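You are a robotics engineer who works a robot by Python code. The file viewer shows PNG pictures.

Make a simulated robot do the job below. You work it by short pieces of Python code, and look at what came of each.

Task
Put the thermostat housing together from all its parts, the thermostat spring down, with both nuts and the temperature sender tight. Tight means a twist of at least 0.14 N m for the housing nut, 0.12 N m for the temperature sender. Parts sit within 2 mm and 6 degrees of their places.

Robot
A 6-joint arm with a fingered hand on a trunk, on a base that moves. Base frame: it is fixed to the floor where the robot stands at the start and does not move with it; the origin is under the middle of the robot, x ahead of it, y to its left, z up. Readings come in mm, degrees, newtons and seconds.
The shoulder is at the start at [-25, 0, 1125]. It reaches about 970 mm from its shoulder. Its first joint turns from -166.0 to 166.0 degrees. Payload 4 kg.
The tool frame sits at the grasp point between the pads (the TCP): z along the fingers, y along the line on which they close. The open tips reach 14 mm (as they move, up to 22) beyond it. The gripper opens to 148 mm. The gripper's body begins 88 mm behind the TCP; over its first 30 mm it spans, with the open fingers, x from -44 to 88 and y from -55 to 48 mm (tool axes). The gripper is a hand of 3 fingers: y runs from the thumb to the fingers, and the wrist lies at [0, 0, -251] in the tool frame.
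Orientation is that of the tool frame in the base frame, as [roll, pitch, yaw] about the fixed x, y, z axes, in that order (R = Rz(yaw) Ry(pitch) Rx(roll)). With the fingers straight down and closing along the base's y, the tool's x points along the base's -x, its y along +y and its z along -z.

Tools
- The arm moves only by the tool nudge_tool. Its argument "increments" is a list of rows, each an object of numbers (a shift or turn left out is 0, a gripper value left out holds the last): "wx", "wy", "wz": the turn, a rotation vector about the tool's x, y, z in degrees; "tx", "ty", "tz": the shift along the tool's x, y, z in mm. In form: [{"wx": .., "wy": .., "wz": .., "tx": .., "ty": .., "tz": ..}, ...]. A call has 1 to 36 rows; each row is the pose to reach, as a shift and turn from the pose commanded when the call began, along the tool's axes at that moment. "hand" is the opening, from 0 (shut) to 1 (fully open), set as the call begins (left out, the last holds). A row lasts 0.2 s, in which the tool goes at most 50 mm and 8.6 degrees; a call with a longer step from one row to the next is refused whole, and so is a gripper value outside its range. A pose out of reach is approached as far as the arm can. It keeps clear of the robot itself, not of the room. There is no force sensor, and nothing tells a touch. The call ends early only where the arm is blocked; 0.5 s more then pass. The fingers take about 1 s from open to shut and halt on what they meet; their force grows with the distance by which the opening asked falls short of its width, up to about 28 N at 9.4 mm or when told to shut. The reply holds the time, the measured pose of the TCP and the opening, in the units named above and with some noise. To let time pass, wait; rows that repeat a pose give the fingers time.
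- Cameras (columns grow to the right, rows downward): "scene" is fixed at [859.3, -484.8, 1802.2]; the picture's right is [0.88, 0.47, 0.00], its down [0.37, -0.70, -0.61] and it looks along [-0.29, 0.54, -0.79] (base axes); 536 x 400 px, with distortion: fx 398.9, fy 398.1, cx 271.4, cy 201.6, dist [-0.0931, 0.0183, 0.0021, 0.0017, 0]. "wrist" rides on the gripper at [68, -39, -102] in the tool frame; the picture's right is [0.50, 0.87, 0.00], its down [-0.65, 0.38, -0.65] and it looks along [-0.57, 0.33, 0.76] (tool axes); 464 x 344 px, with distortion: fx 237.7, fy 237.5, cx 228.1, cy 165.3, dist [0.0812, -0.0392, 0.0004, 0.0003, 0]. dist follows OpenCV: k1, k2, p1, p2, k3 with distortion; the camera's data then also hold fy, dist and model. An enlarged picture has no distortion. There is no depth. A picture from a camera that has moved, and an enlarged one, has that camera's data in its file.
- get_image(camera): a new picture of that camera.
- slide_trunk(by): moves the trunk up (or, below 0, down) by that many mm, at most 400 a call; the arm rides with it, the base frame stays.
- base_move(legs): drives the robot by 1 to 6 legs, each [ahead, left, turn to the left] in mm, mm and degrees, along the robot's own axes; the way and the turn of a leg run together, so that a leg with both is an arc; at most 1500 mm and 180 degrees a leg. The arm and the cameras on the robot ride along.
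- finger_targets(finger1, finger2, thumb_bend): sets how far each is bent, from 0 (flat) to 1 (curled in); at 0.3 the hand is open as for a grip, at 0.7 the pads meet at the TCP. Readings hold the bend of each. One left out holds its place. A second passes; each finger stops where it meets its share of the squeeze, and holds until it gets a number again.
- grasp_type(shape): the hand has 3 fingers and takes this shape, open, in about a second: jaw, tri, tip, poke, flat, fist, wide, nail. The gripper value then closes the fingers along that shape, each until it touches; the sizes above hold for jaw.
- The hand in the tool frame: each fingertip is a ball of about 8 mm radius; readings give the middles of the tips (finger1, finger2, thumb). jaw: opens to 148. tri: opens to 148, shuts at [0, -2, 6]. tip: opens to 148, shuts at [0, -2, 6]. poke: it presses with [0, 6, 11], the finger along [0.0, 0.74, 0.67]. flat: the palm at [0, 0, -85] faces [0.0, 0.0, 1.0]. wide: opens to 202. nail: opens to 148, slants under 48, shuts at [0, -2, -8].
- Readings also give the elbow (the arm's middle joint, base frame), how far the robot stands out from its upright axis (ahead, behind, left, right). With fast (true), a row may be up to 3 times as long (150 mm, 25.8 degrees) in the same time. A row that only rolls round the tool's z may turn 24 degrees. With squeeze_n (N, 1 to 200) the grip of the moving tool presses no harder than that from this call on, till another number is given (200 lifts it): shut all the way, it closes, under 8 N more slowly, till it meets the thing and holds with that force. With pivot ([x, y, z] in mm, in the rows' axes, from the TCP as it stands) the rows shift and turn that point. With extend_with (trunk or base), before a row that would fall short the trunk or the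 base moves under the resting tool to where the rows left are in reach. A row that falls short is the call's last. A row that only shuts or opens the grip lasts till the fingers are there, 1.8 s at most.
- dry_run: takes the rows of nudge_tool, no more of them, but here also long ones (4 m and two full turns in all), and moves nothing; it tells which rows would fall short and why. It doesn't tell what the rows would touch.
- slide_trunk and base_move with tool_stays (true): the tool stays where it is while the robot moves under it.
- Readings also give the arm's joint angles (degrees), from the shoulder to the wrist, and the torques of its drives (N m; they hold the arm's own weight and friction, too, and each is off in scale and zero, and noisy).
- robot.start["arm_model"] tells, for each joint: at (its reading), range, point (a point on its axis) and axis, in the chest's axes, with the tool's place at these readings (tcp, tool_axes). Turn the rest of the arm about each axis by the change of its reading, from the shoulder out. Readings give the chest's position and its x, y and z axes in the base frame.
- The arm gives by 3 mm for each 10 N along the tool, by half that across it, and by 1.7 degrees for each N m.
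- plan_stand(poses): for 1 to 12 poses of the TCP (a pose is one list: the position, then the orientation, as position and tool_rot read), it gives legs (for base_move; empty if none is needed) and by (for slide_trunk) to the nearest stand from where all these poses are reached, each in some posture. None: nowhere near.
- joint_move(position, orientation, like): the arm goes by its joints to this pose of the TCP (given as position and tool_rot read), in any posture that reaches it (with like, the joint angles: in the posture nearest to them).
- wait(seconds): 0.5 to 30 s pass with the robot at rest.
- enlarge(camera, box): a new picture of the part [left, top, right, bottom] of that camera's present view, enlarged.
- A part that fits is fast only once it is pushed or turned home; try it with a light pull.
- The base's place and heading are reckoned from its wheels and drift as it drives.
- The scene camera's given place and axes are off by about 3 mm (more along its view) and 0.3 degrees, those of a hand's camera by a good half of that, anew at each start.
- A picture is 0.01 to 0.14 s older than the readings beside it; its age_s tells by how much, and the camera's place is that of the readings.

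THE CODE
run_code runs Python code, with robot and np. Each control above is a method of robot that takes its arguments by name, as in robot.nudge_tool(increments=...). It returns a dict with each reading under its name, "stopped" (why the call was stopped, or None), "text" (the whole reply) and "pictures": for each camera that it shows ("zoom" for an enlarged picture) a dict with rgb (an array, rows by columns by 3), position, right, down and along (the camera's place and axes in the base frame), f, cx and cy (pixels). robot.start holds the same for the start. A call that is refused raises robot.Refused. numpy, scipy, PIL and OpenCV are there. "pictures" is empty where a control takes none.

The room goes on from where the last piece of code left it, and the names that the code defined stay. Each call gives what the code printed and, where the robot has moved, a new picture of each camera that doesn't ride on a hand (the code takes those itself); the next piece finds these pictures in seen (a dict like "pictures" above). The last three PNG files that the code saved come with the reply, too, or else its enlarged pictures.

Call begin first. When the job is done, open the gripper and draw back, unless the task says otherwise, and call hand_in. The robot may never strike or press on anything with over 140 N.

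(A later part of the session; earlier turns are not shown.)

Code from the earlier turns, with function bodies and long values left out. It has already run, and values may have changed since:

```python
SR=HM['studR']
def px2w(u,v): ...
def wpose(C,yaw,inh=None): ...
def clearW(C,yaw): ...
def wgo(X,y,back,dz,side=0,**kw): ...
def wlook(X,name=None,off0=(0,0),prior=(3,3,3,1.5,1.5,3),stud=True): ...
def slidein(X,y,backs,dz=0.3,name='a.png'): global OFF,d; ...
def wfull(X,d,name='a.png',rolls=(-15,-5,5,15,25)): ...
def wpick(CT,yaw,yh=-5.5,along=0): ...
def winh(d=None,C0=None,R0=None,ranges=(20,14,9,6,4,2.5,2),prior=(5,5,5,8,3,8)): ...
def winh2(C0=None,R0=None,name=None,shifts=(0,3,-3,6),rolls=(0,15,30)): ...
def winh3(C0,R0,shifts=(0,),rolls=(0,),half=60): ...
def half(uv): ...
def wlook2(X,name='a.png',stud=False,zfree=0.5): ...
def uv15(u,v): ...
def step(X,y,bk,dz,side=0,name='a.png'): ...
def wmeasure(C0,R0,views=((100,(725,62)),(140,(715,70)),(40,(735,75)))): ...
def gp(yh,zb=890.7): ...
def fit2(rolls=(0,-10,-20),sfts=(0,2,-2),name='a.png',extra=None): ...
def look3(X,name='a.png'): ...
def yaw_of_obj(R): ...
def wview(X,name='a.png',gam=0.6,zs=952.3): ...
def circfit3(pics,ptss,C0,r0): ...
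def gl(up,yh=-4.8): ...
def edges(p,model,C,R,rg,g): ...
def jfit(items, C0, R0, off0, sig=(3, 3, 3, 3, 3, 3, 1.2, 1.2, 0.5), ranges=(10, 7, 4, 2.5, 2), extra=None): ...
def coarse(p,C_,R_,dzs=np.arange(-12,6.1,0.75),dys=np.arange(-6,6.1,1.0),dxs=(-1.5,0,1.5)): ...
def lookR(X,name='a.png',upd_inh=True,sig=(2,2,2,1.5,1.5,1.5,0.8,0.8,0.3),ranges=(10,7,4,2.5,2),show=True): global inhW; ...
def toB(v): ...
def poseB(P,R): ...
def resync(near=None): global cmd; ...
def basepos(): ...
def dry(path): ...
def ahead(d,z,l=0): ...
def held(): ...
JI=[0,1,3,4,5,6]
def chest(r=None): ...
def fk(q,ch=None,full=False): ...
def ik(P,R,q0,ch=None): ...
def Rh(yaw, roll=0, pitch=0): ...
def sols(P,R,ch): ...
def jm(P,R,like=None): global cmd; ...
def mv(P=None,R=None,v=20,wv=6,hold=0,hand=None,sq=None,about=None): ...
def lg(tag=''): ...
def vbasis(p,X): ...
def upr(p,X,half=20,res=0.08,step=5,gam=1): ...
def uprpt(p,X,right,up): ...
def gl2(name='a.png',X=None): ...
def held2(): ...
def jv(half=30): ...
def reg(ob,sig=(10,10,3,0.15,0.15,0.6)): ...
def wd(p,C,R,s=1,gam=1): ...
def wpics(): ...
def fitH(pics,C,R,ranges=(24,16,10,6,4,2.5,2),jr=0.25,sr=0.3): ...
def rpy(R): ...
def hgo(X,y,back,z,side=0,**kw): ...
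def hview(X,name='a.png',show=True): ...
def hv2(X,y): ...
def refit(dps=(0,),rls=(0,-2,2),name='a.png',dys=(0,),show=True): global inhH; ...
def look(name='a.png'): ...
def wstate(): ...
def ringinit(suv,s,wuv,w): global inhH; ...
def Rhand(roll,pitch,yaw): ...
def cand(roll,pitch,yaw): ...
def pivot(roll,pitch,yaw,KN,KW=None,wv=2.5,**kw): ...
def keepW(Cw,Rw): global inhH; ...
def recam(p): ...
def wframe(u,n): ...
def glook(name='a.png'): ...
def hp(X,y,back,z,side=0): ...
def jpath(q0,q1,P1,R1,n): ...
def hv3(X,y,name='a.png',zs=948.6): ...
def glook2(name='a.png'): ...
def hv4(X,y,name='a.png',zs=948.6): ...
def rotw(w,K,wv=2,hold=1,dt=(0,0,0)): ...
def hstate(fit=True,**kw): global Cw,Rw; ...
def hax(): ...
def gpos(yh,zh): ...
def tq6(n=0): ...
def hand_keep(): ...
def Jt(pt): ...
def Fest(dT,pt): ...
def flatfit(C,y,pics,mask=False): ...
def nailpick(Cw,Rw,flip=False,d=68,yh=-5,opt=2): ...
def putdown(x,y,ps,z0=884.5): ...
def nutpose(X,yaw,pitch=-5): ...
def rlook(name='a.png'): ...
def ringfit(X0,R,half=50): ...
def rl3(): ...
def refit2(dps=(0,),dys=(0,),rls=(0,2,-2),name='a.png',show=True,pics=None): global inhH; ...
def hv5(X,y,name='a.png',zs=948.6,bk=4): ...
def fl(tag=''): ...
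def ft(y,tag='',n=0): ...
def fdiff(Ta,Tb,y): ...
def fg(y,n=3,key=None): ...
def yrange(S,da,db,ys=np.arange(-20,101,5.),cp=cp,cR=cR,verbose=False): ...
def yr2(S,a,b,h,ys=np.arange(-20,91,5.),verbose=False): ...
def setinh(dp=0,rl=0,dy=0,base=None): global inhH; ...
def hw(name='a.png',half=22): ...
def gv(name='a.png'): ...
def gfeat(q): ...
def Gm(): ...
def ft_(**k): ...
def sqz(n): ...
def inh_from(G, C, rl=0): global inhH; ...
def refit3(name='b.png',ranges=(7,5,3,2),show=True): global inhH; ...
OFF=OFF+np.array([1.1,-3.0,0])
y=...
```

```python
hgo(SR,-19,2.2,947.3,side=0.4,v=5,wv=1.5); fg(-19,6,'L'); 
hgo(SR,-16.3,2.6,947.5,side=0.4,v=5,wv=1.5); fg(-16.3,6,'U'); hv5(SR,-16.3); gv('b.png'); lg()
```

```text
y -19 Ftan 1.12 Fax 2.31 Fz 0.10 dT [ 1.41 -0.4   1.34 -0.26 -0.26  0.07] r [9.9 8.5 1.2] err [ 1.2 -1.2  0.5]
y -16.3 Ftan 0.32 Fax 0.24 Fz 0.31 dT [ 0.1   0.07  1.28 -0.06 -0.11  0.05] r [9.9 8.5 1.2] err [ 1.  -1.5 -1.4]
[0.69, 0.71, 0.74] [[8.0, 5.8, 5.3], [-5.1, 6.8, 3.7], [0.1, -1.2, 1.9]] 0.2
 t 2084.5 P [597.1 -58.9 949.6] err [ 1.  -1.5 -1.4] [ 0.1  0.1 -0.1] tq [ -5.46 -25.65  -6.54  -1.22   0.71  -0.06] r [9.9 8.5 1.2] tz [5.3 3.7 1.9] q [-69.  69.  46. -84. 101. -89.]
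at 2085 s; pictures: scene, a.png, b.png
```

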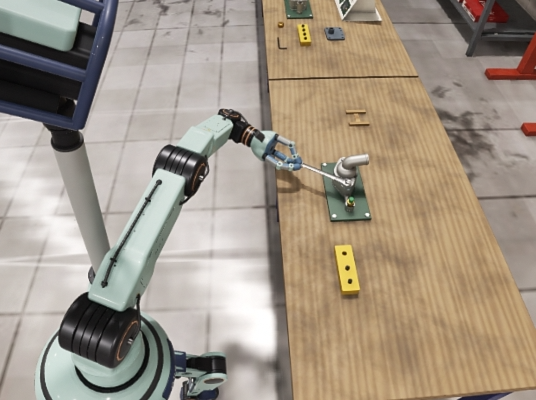

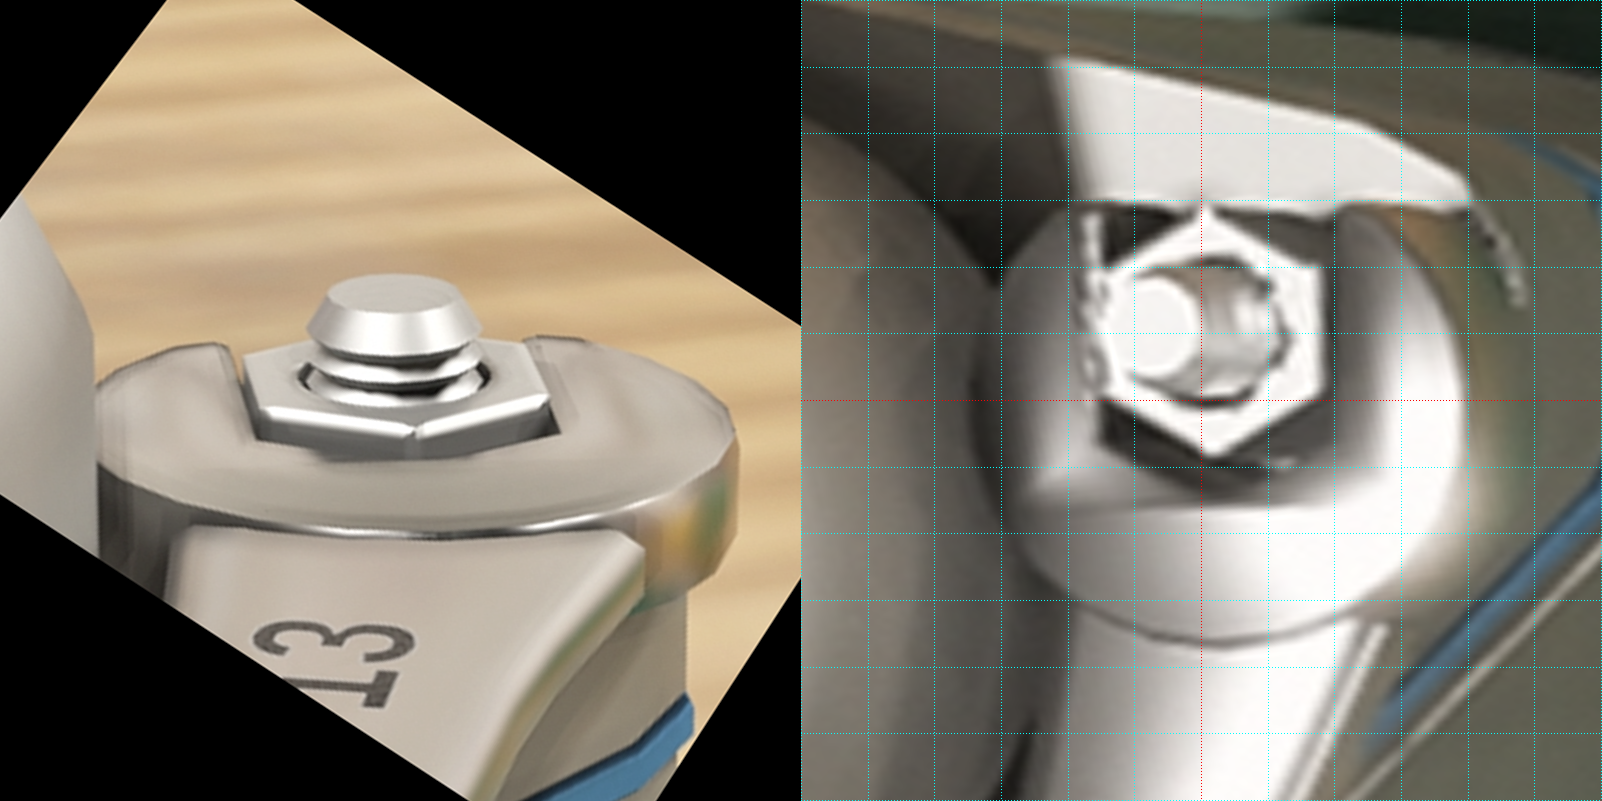

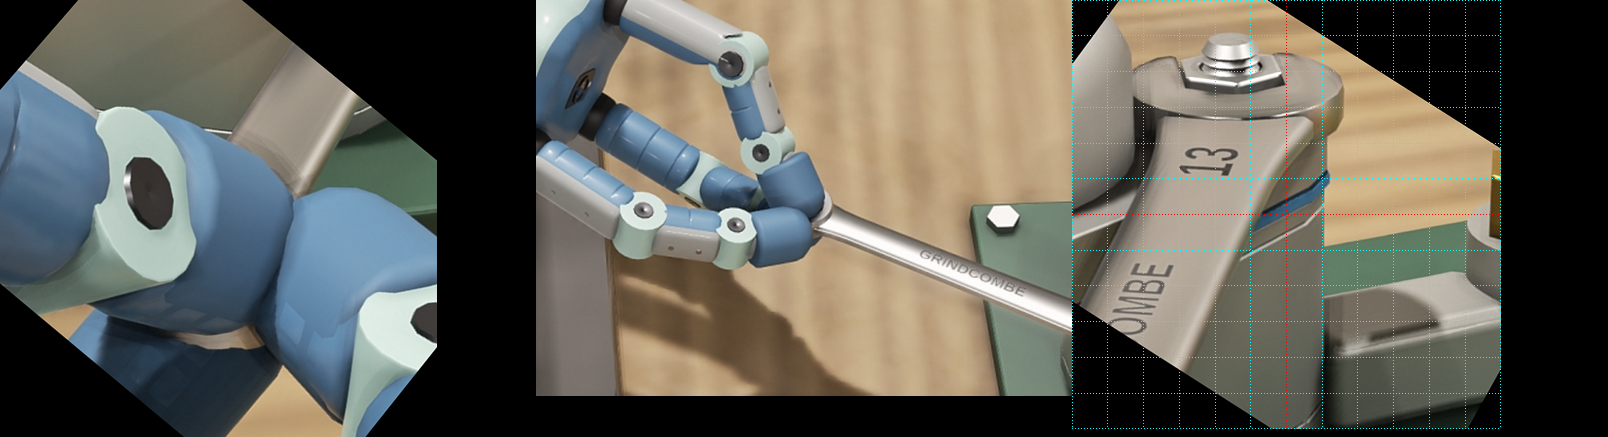

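```python
for bk in (30,2):
    P,R=hp(SR,44.4,bk,948); print(bk,P.round(0),ik(P,R,[-49,34,0,138,-157,89,-31])[0][JI].round(0))
hgo(SR,-15.8,10,947.8,side=0.3,v=2.5); fg(-15.8,0,'x'); hgo(SR,-15.8,34,948.5,side=0.3,v=5); fg(-15.8,3,'F'); p,s=hw('b.png',half=24); gv()
```

```text
30 [ 578. -241.  950.] [ -46.   27.  143. -160.   81.  -38.]
2 [ 598. -221.  950.] [ -46.   28.  138. -160.   77.  -39.]
y -15.8 Ftan -0.12 Fax -0.22 Fz 0.15 dT [-0.17 -0.31  1.62 -0.02 -0.    0.1 ] r [9.9 8.5 1.2] err [ 2.3 -0.7  0.4]
y -15.8 Ftan 0.34 Fax 0.17 Fz 0.39 dT [ 0.06 -0.25  1.25 -0.02 -0.13  0.06] r [9.8 7.1 1.9] err [ 2.4 -1.1  0.1]
[0.7, 0.7, 0.74] [[7.3, 6.5, 6.0], [-5.6, 4.3, 5.2], [0.6, -1.8, 2.7]] 0.2
at 2088 s; pictures: scene, b.png, a.png
```

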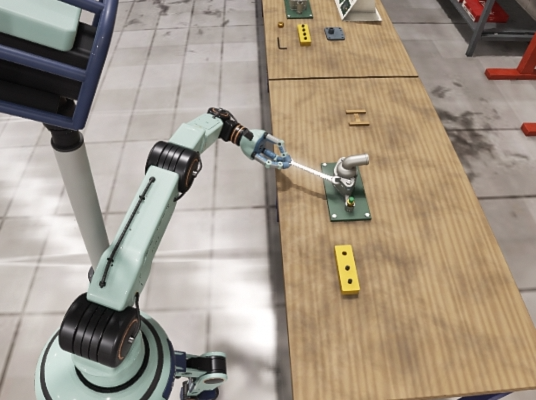

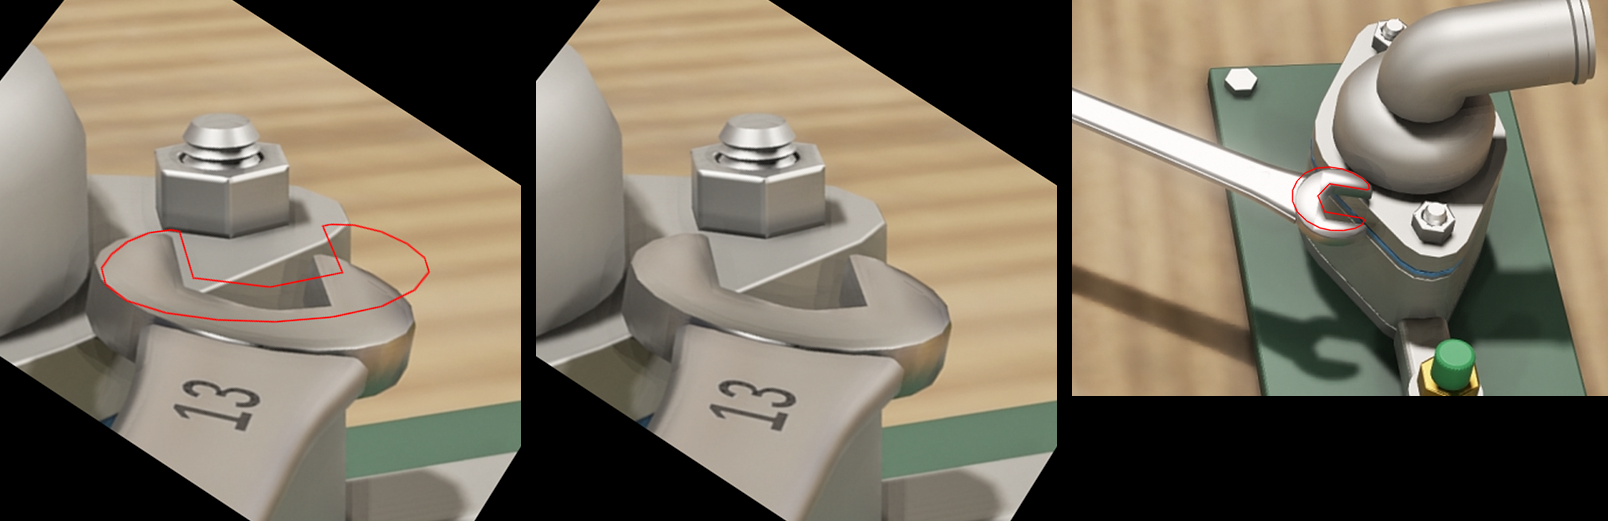

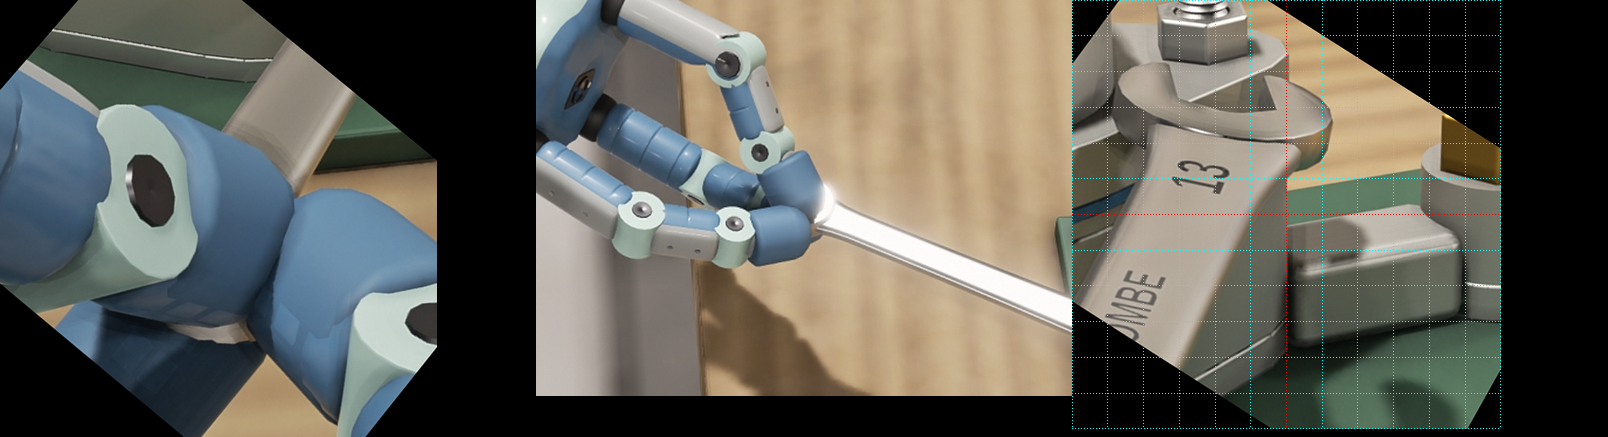

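```python
hgo(SR,-15.8,34,956,side=0.3,v=2.5); fg(-15.8,2,'F'); p,s=hw('b.png',half=26); gv()
```

```text
y -15.8 Ftan 0.35 Fax 0.03 Fz 0.08 dT [-0.07  0.13  1.27 -0.12 -0.08  0.08] r [9.8 7.1 1.9] err [ 1.8 -1.6  0.9]
[0.7, 0.7, 0.74] [[7.3, 6.5, 6.0], [-5.6, 4.3, 5.2], [0.6, -1.8, 2.7]] 0.2
at 2090 s; pictures: scene, b.png, a.png
```

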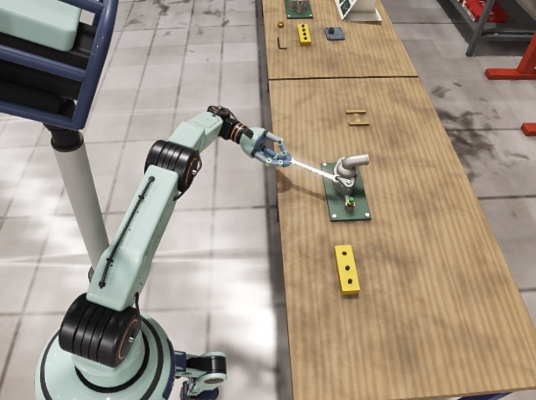

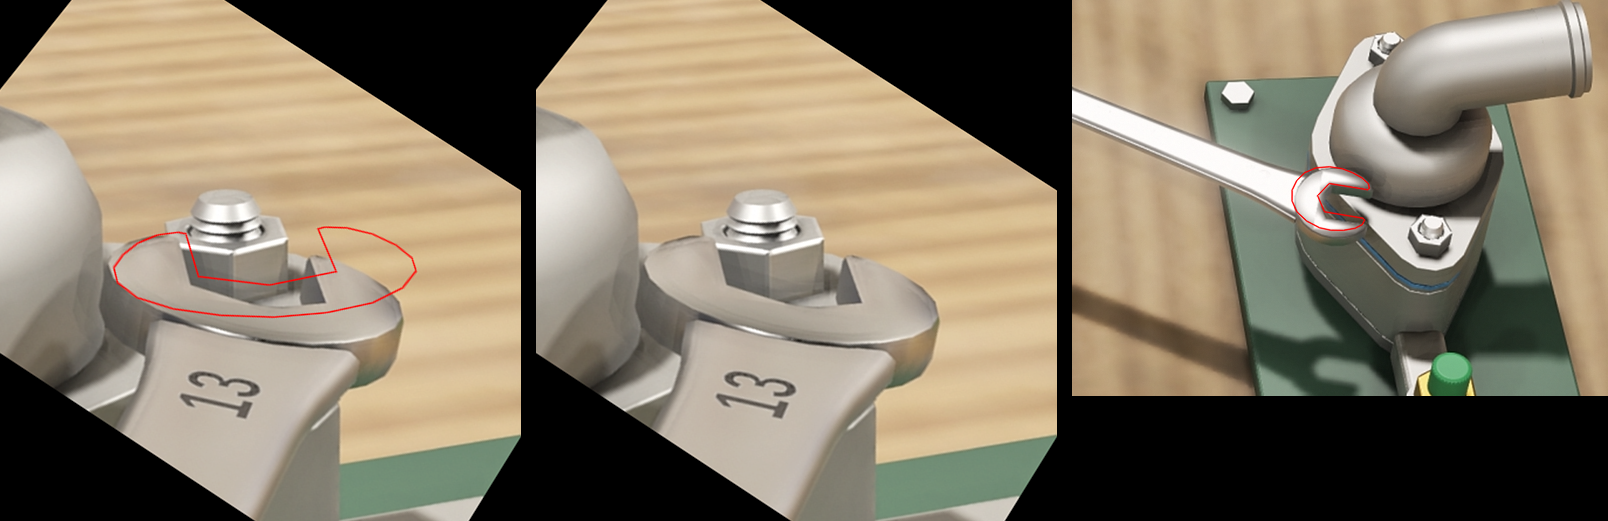

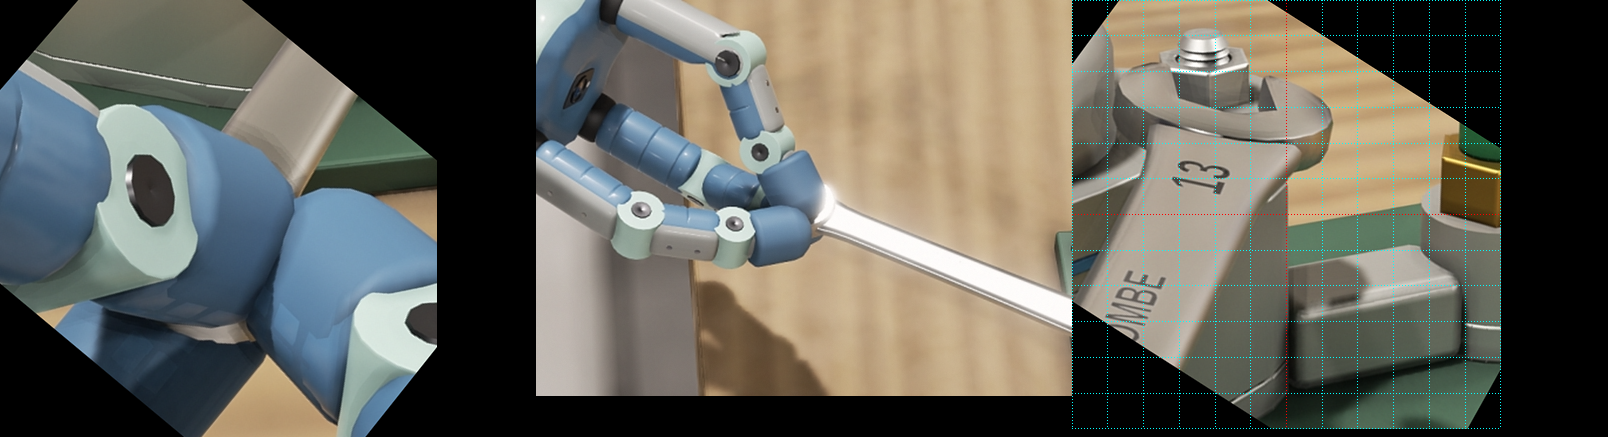

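```python
setinh(0.75,10.5,0.35); C,R,of=refit3(show=False)
hgo(SR,-10,50,956,v=8,wv=3); hgo(SR,25,45,955,v=12,wv=4); hgo(SR,44.4,27,951,v=10,wv=3); lg(); hv3(SR,44.4); gv('b.png')
```

```text
[  0.  -23.6 156.3] [ 10.35  -1.94 -15.62]
C [ 703.99 -129.65  953.67] rpy [ 10.3   -1.66 -15.83] of [-1.8  -1.29 -0.07] (180, 0.41) inh [  0.39 -23.12 156.69] [-1.21 -1.72  7.06]
 t 2095.7 P [ 580.  -238.7  952.9] err [ 1.3 -0.2 -1.6] [ 0.3 -0.  -0.3] tq [ -3.35 -14.95  -2.66  -0.23   1.39  -0.09] r [9.2 7.1 1.3] tz [6.  5.2 2.1] q [ -47.   28.  142. -158.   84.  -48.]
[0.69, 0.7, 0.74] [[7.8, 4.9, 6.0], [-5.6, 4.3, 5.2], [-0.2, -1.3, 2.1]] 0.2
at 2096 s; pictures: scene, a.png, b.png
```

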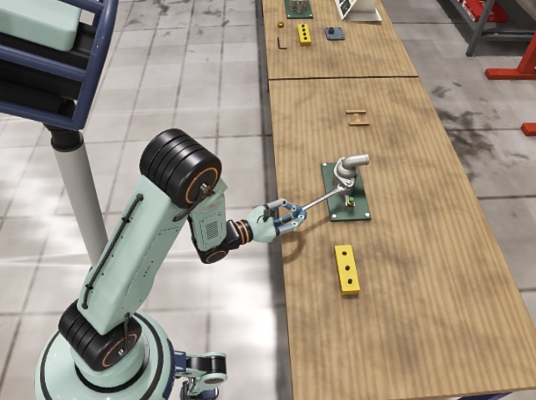

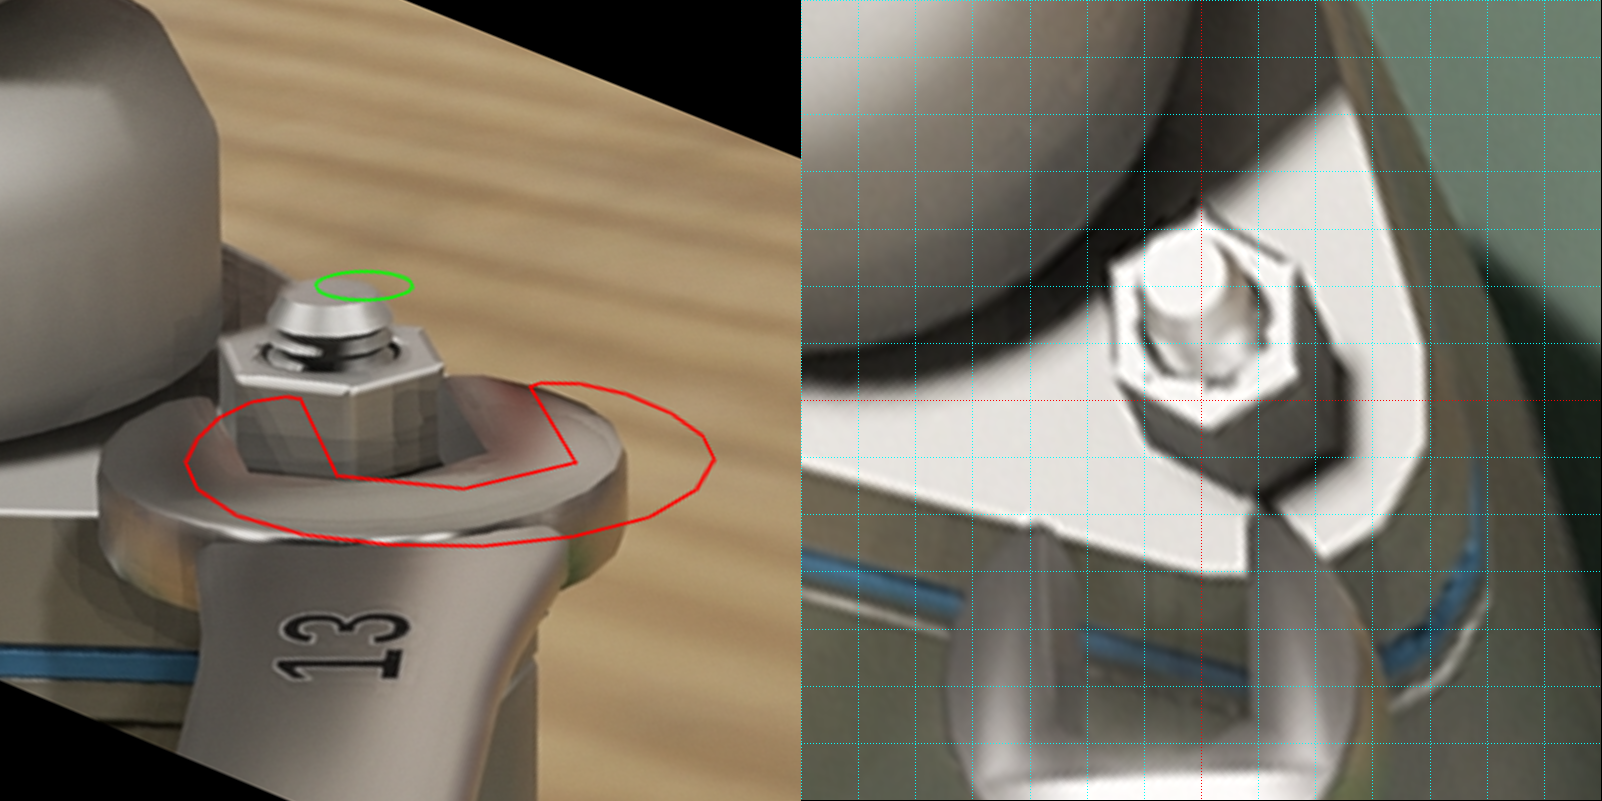

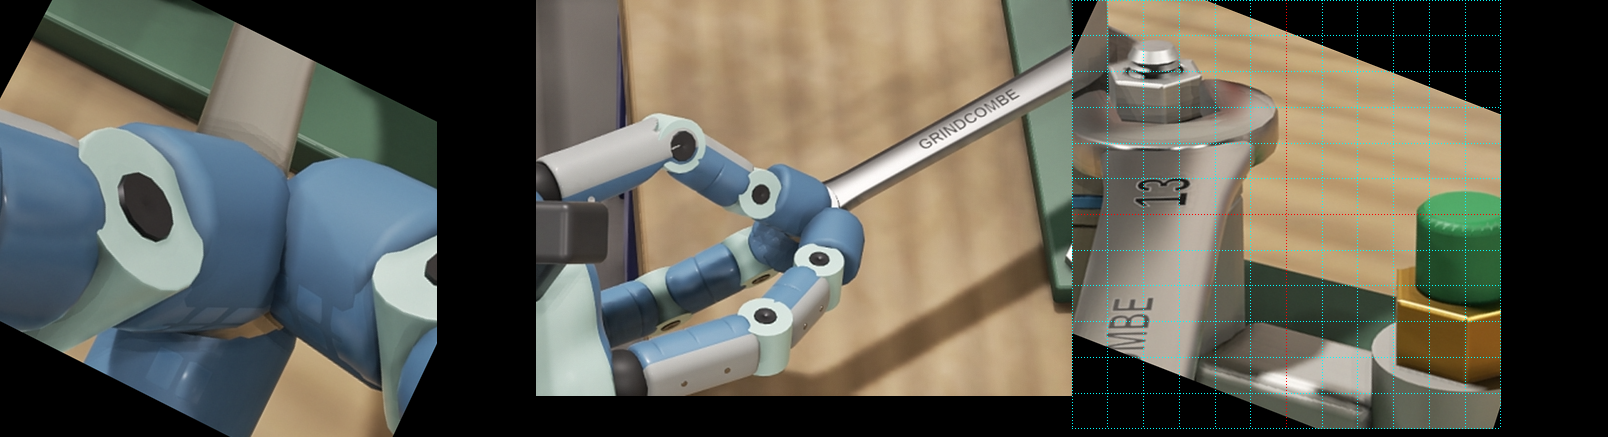

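```python
setinh(-0.1,-1.5,1.95); OFF=OFF+np.array([-1.47-0.7,1.5-0.7,-0.2]); print(OFF)
hgo(SR,44.6,17,948.3,v=4,wv=1.5); lg(); Tref=tq6(2); Gref=Gm(); hv5(SR,44.6);
```

```text
[ -3.4 -26.5 156.2] [-1.47  0.31 46.35]
[-3.87 -0.6  -0.4 ]
 t 2096.6 P [ 585.1 -231.2  949.9] err [ 2.2 -0.1 -1.1] [-0.2 -0.1 -0.2] tq [ -3.34 -15.58  -2.78  -0.28   1.29  -0.05] r [9.2 7.1 1.3] tz [6.  5.2 2.1] q [ -48.   29.  140. -155.   82.  -48.]
at 2097 s; pictures: scene, a.png
```

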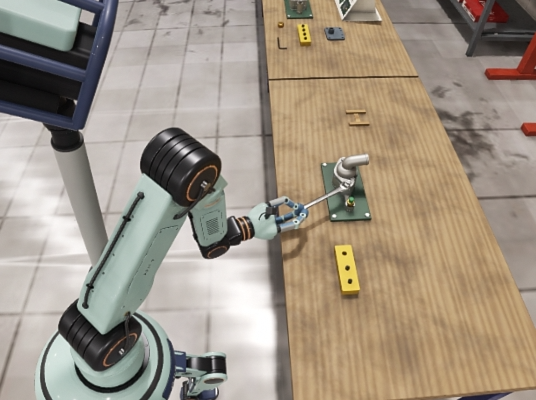

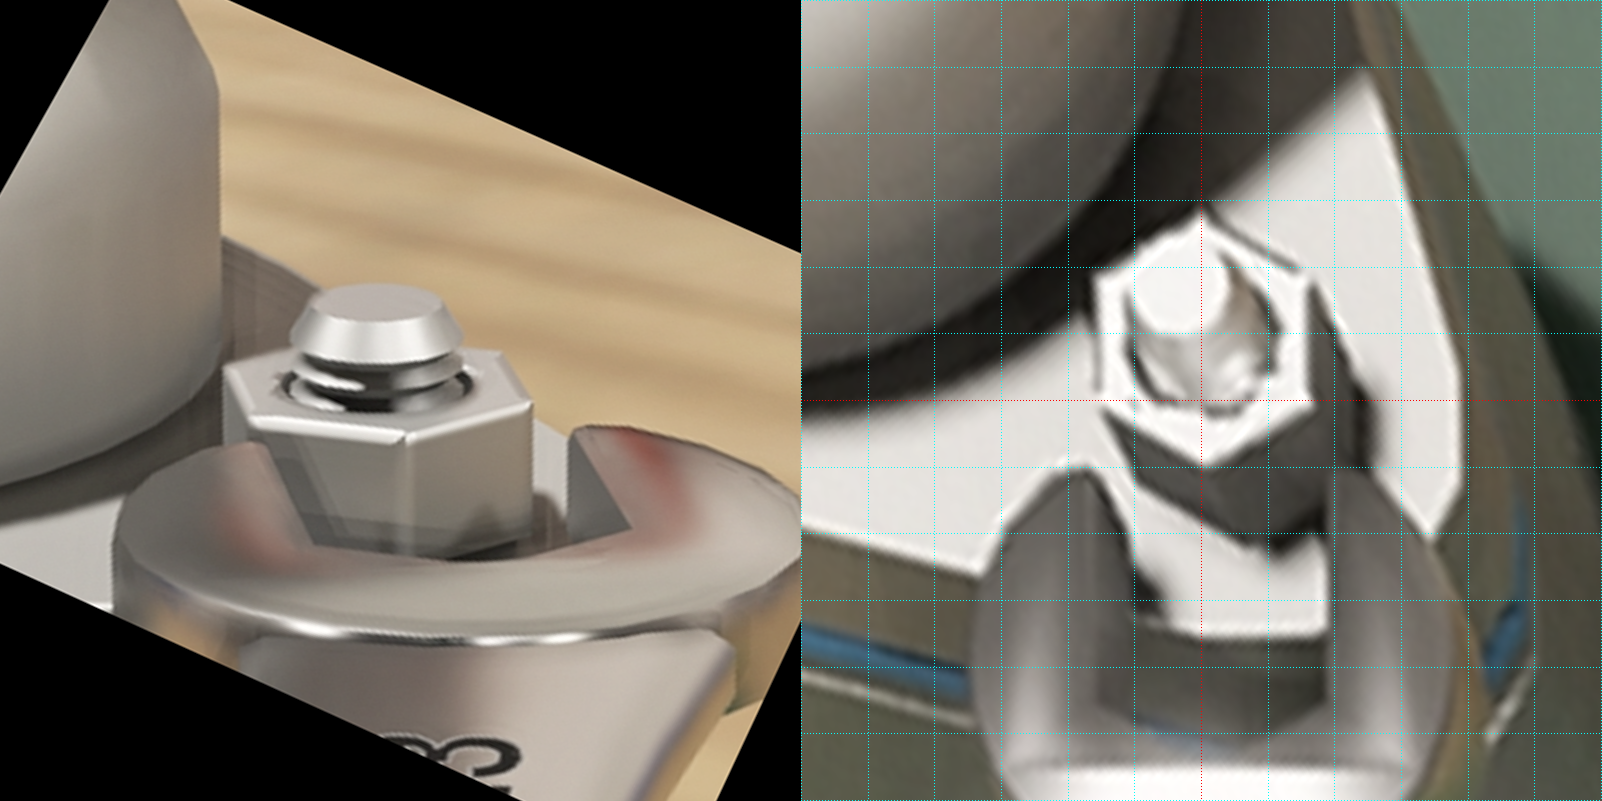

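```python
hgo(SR,44.6,11,947.7,side=0.45,v=2); fg(44.6,0,'x'); hv5(SR,44.6);
```

```text
y 44.6 Ftan -0.03 Fax 1.41 Fz 0.49 dT [ 0.46  0.52 -0.24 -0.06 -0.06 -0.02] r [9.2 8.5 1.6] err [ 1.7 -0.7 -0.2]
at 2098 s; pictures: scene, a.png
```

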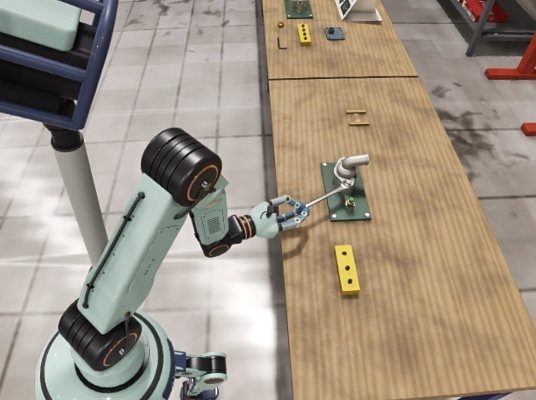

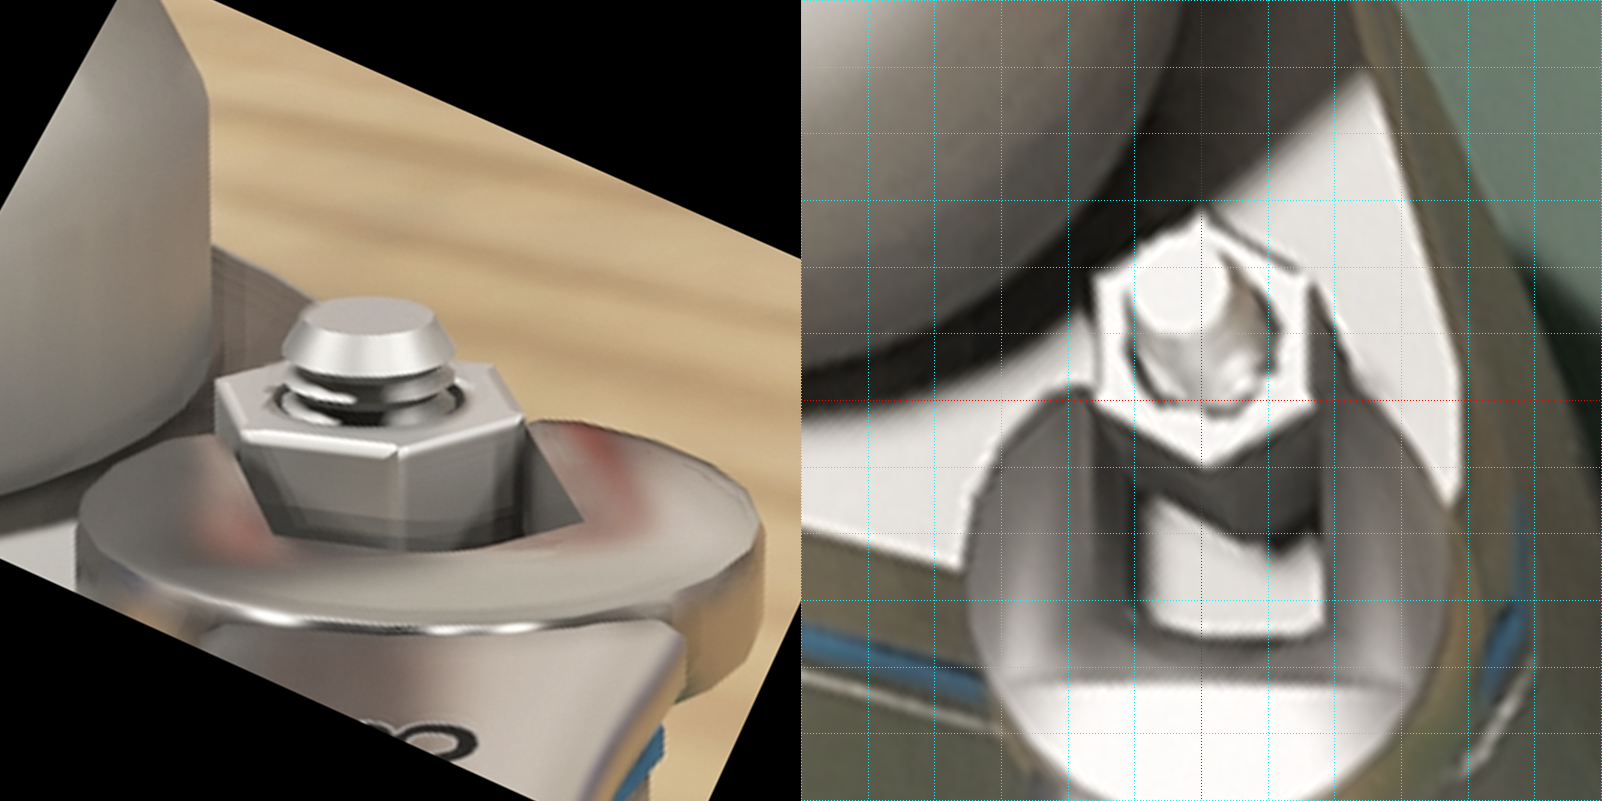

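```python
hgo(SR,44.6,7,947.9,side=0.3,v=2); f=fg(44.6,0,'x'); hv5(SR,44.6,'b.png')
hgo(SR,44.6,2,947.9,side=0.3,v=2); f=fg(44.6,0,'x'); hv5(SR,44.6);
```

```text
y 44.6 Ftan 0.07 Fax 0.48 Fz 0.31 dT [-0.23 -0.14 -0.18  0.01 -0.09 -0.01] r [9.2 8.5 1.6] err [ 1.  -1.3 -1.8]
y 44.6 Ftan 0.17 Fax 1.01 Fz 0.30 dT [ 0.5   0.52 -0.07 -0.13 -0.03  0.03] r [9.2 7.8 1.6] err [ 1.5 -0.5 -0.6]
at 2100 s; pictures: scene, b.png, a.png
```

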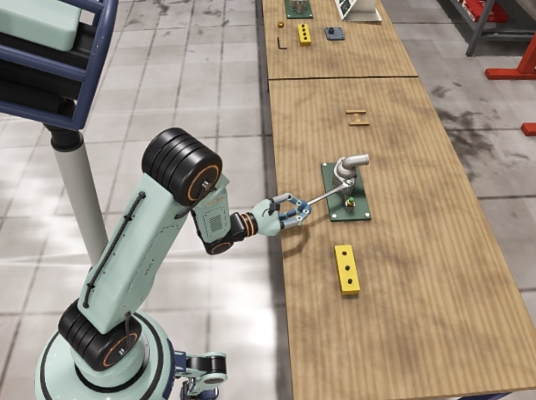

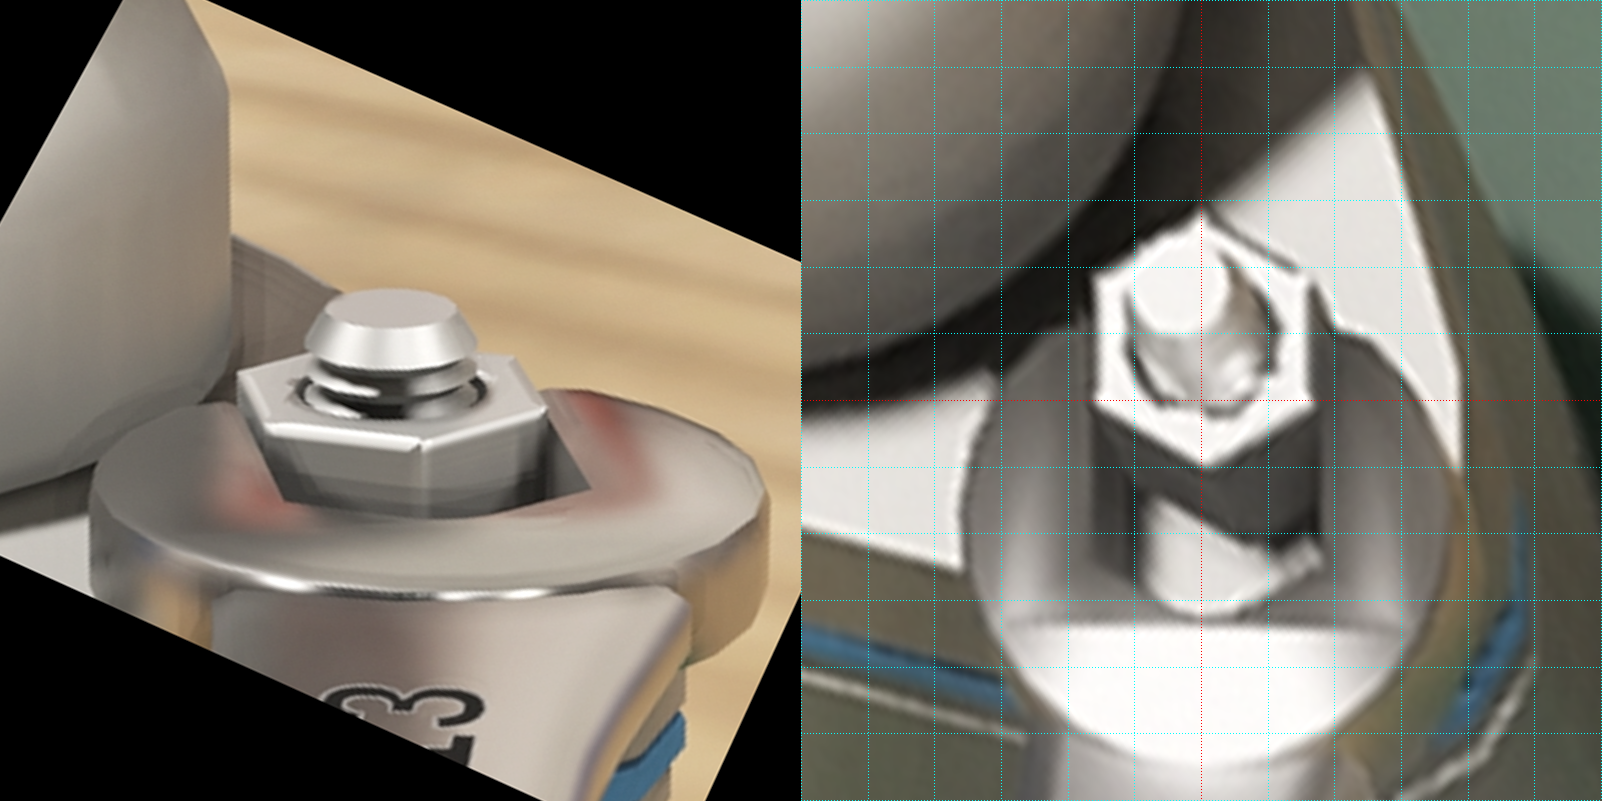

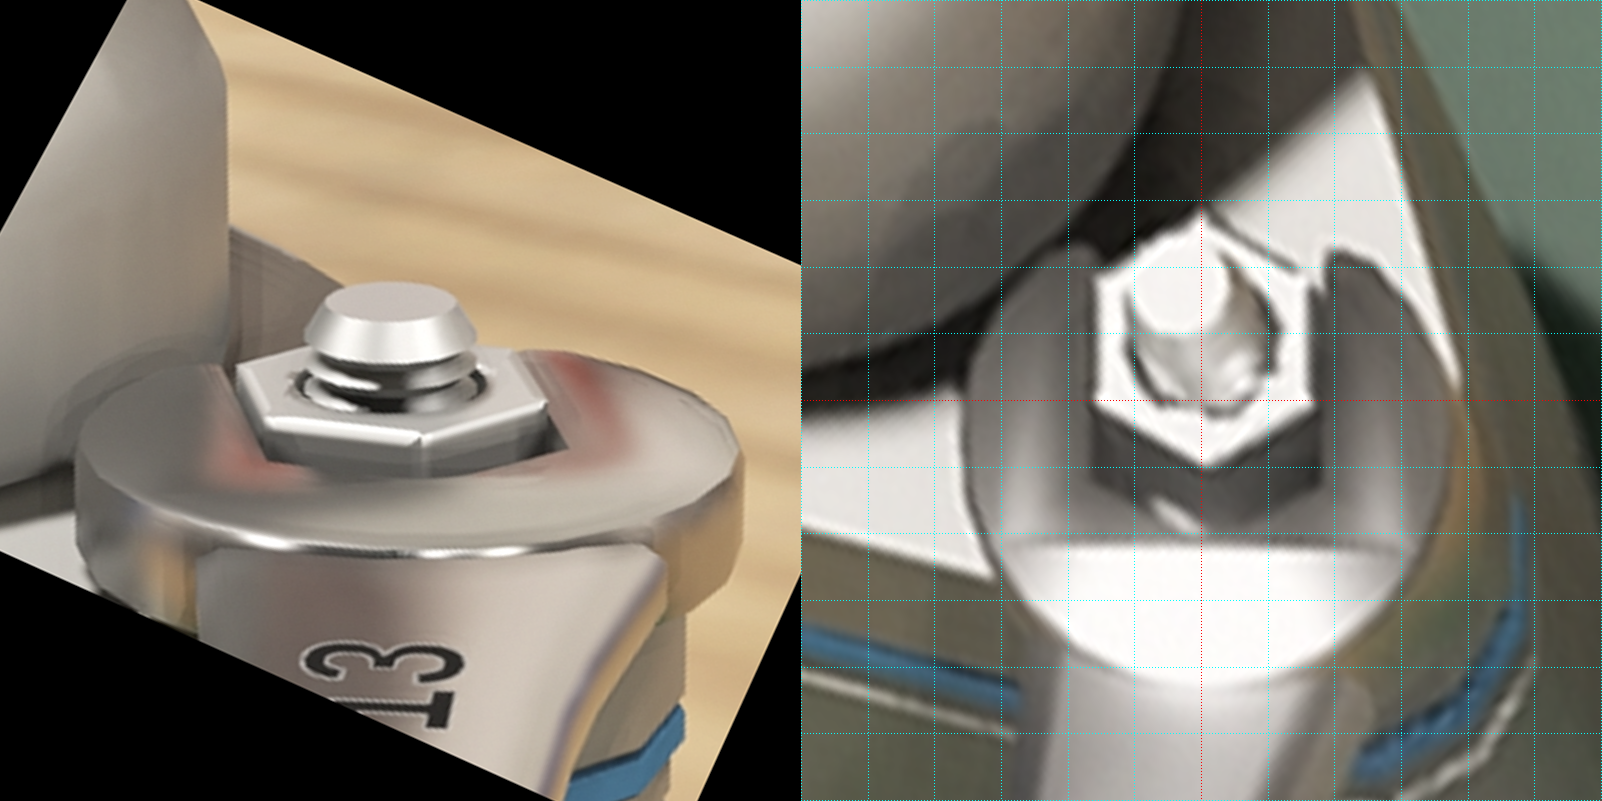

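```python
for y in [41,37,33,29,25,21,17]:
    hgo(SR,y,0.6,947.6,side=0.3,v=6,wv=2); f=fg(y,1)
    if f>2.3: break
hv5(SR,y); gv('b.png'); lg()
```

```text
y 41 Ftan 0.72 Fax 1.76 Fz 0.44 dT [-0.24  0.07 -0.58 -0.2  -0.11 -0.03] r [8.6 6.7 2.7] err [ 0.2 -0.4 -0.4]
y 37 Ftan 0.91 Fax 0.42 Fz 0.53 dT [-0.4   0.1  -0.1  -0.2  -0.18 -0.03] r [9.6 7.6 1.5] err [ 0.6 -0.6 -0.1]
y 33 Ftan 1.23 Fax 1.23 Fz 0.07 dT [-0.26  0.2  -0.4  -0.36 -0.06  0.  ] r [8.1 7.  4.3] err [ 1.  -0.3 -0.3]
y 29 Ftan 0.84 Fax 1.04 Fz 0.18 dT [ 0.01 -0.02 -0.1  -0.26 -0.08  0.01] r [9.8 7.4 1.3] err [ 0.3 -0.1  1.5]
y 25 Ftan 1.28 Fax 0.04 Fz 0.20 dT [-0.47  0.5   0.05 -0.33 -0.14  0.01] r [9.2 5.9 5.1] err [ 0.7 -0.5  0.1]
y 21 Ftan 1.39 Fax -2.12 Fz 0.25 dT [-1.32  0.74  0.31 -0.24 -0.22  0.  ] r [9.2 5.9 5.1] err [ 0.6  0.2 -0.3]
y 17 Ftan 1.06 Fax -2.47 Fz 0.36 dT [-1.23  0.62  1.08 -0.19 -0.22  0.03] r [9.2 5.9 5.1] err [ 1.7  0.7 -0.8]
[0.7, 0.71, 0.69] [[8.2, 4.2, 4.3], [-5.5, 2.1, 4.2], [0.2, -5.1, 2.2]] 0.2
 t 2109.3 P [ 574.9 -146.8  949.2] err [ 1.7  0.7 -0.8] [-0.3  0.1 -0. ] tq [ -5.11 -19.27  -3.95  -0.9    0.97  -0.03] r [9.2 5.9 5.1] tz [4.3 4.2 2.2] q [ -68.   41.  110. -108.   84.  -66.]
at 2109 s; pictures: scene, a.png, b.png
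```

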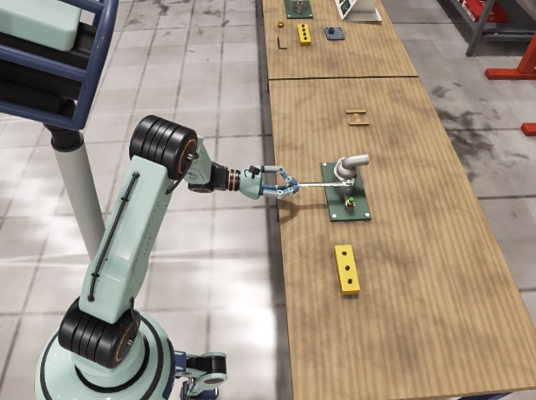

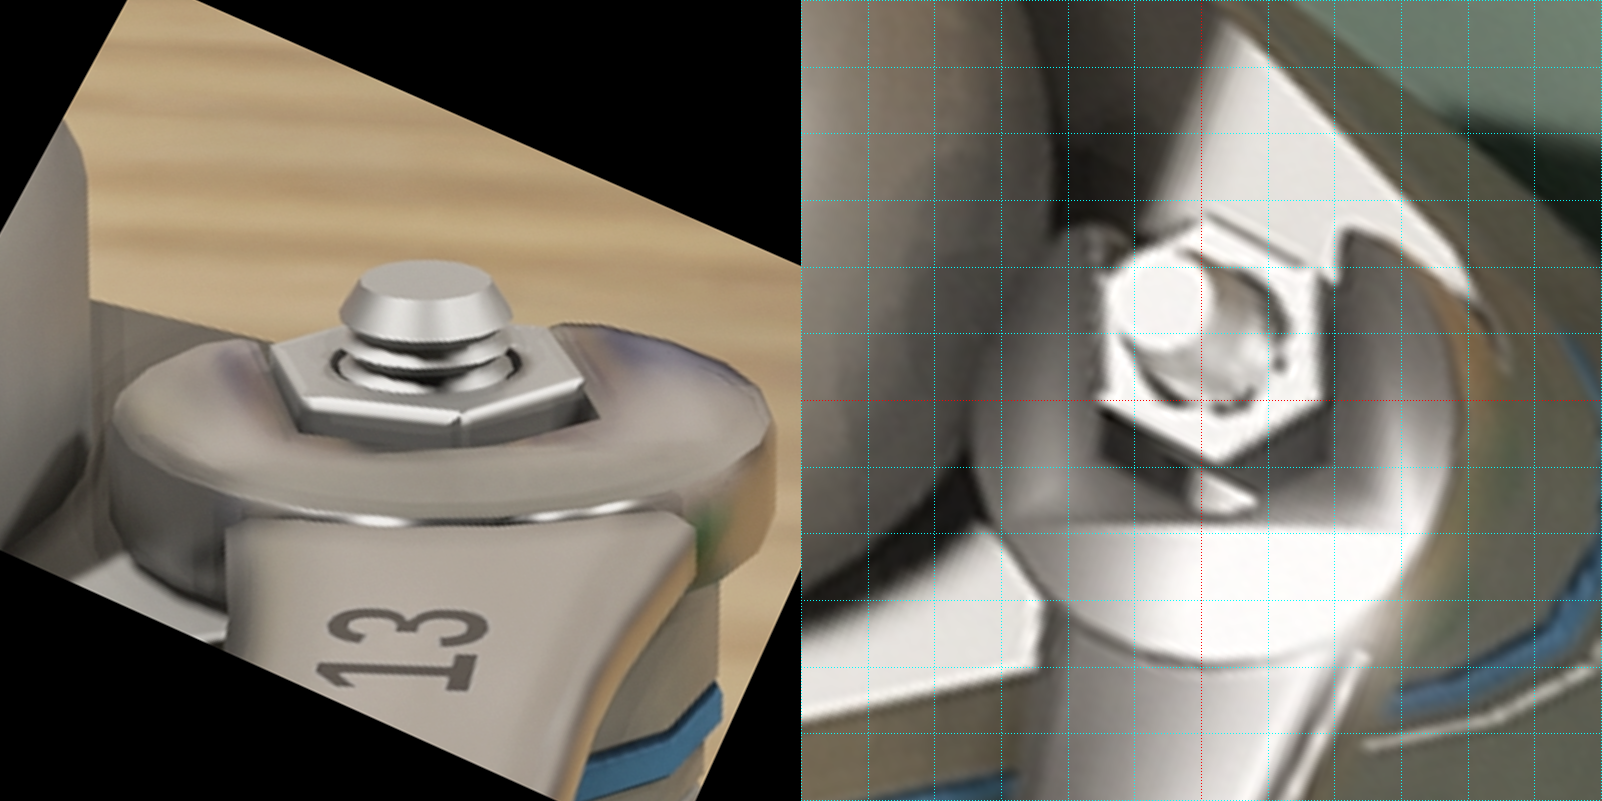

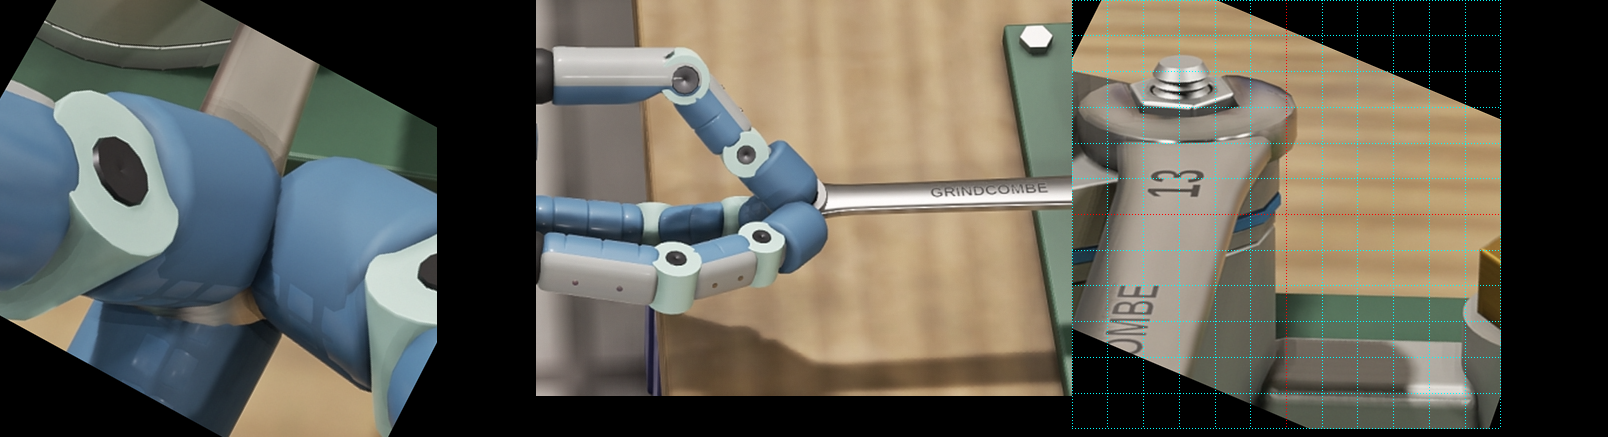

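```python
for y in [13,9,5,1,-3,-7,-11,-15,-18]:
    hgo(SR,y,-0.3,947.6,side=0.3,v=6,wv=2); f=fg(y,1)
    if f>2.6: break
fg(y,5,'L'); hv5(SR,y); gv('b.png'); lg()
```

```text
y 13 Ftan 1.09 Fax 4.57 Fz 0.37 dT [ 1.66 -0.39 -0.16 -0.43 -0.15  0.  ] r [9.2 5.9 5.1] err [ 0.  -0.4 -1.2]
y 9 Ftan 1.58 Fax 1.91 Fz 0.38 dT [ 0.4   0.13  0.21 -0.42 -0.26 -0.01] r [9.2 5.9 3.7] err [ 0.8 -0.2 -0.1]
y 5 Ftan 1.93 Fax 1.78 Fz 0.38 dT [ 0.32 -0.26  0.61 -0.48 -0.36  0.04] r [9.2 5.9 3.7] err [ 0.7  0.2 -0.2]
y 1 Ftan 1.90 Fax -0.16 Fz 0.26 dT [-0.66 -0.46  0.98 -0.39 -0.38  0.04] r [10.1  7.4  3.7] err [ 1.1 -0.9 -0.5]
y -3 Ftan 1.71 Fax 0.49 Fz 0.47 dT [-0.17 -0.25  1.02 -0.32 -0.4   0.04] r [10.1  5.6  3.7] err [ 1.  -1.3  0.2]
y -7 Ftan 1.29 Fax 1.27 Fz 0.47 dT [ 0.48 -0.31  1.01 -0.24 -0.33  0.03] r [10.1  8.5  4.4] err [ 1.7  0.3 -1.4]
y -11 Ftan 2.04 Fax 0.79 Fz 0.29 dT [ 0.08 -0.5   1.17 -0.34 -0.47  0.05] r [10.1  8.5  4.4] err [ 1.7  0.7 -1.2]
y -15 Ftan 1.71 Fax 0.08 Fz 0.53 dT [-0.2  -0.22  1.37 -0.16 -0.45  0.03] r [10.1  8.5  4.4] err [ 1.8  0.9 -1.2]
y -18 Ftan 2.68 Fax 1.03 Fz 0.24 dT [ 0.37 -0.46  1.56 -0.3  -0.67  0.05] r [10.1  8.5  4.4] err [ 1.4 -1.5 -1. ]
y -18 Ftan 2.37 Fax 1.12 Fz 0.33 dT [ 0.48 -0.25  1.44 -0.26 -0.6   0.03] r [10.1  8.5  4.4] err [ 1.4 -1.5 -1. ]
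[0.7, 0.71, 0.72] [[8.6, 5.3, 4.9], [-7.8, 3.4, 4.1], [0.0, -4.4, 1.1]] 0.2
 t 2121.8 P [600.  -54.5 949.2] err [ 1.4 -1.5 -1. ] [ 0.2 -0.1 -0.1] tq [ -4.87 -26.07  -7.28  -1.44   0.05  -0.06] r [10.1  8.5  4.4] tz [4.9 4.1 1.1] q [ -69.   78.   27.  -86.  107. -107.]
at 2122 s; pictures: scene, a.png, b.png
```

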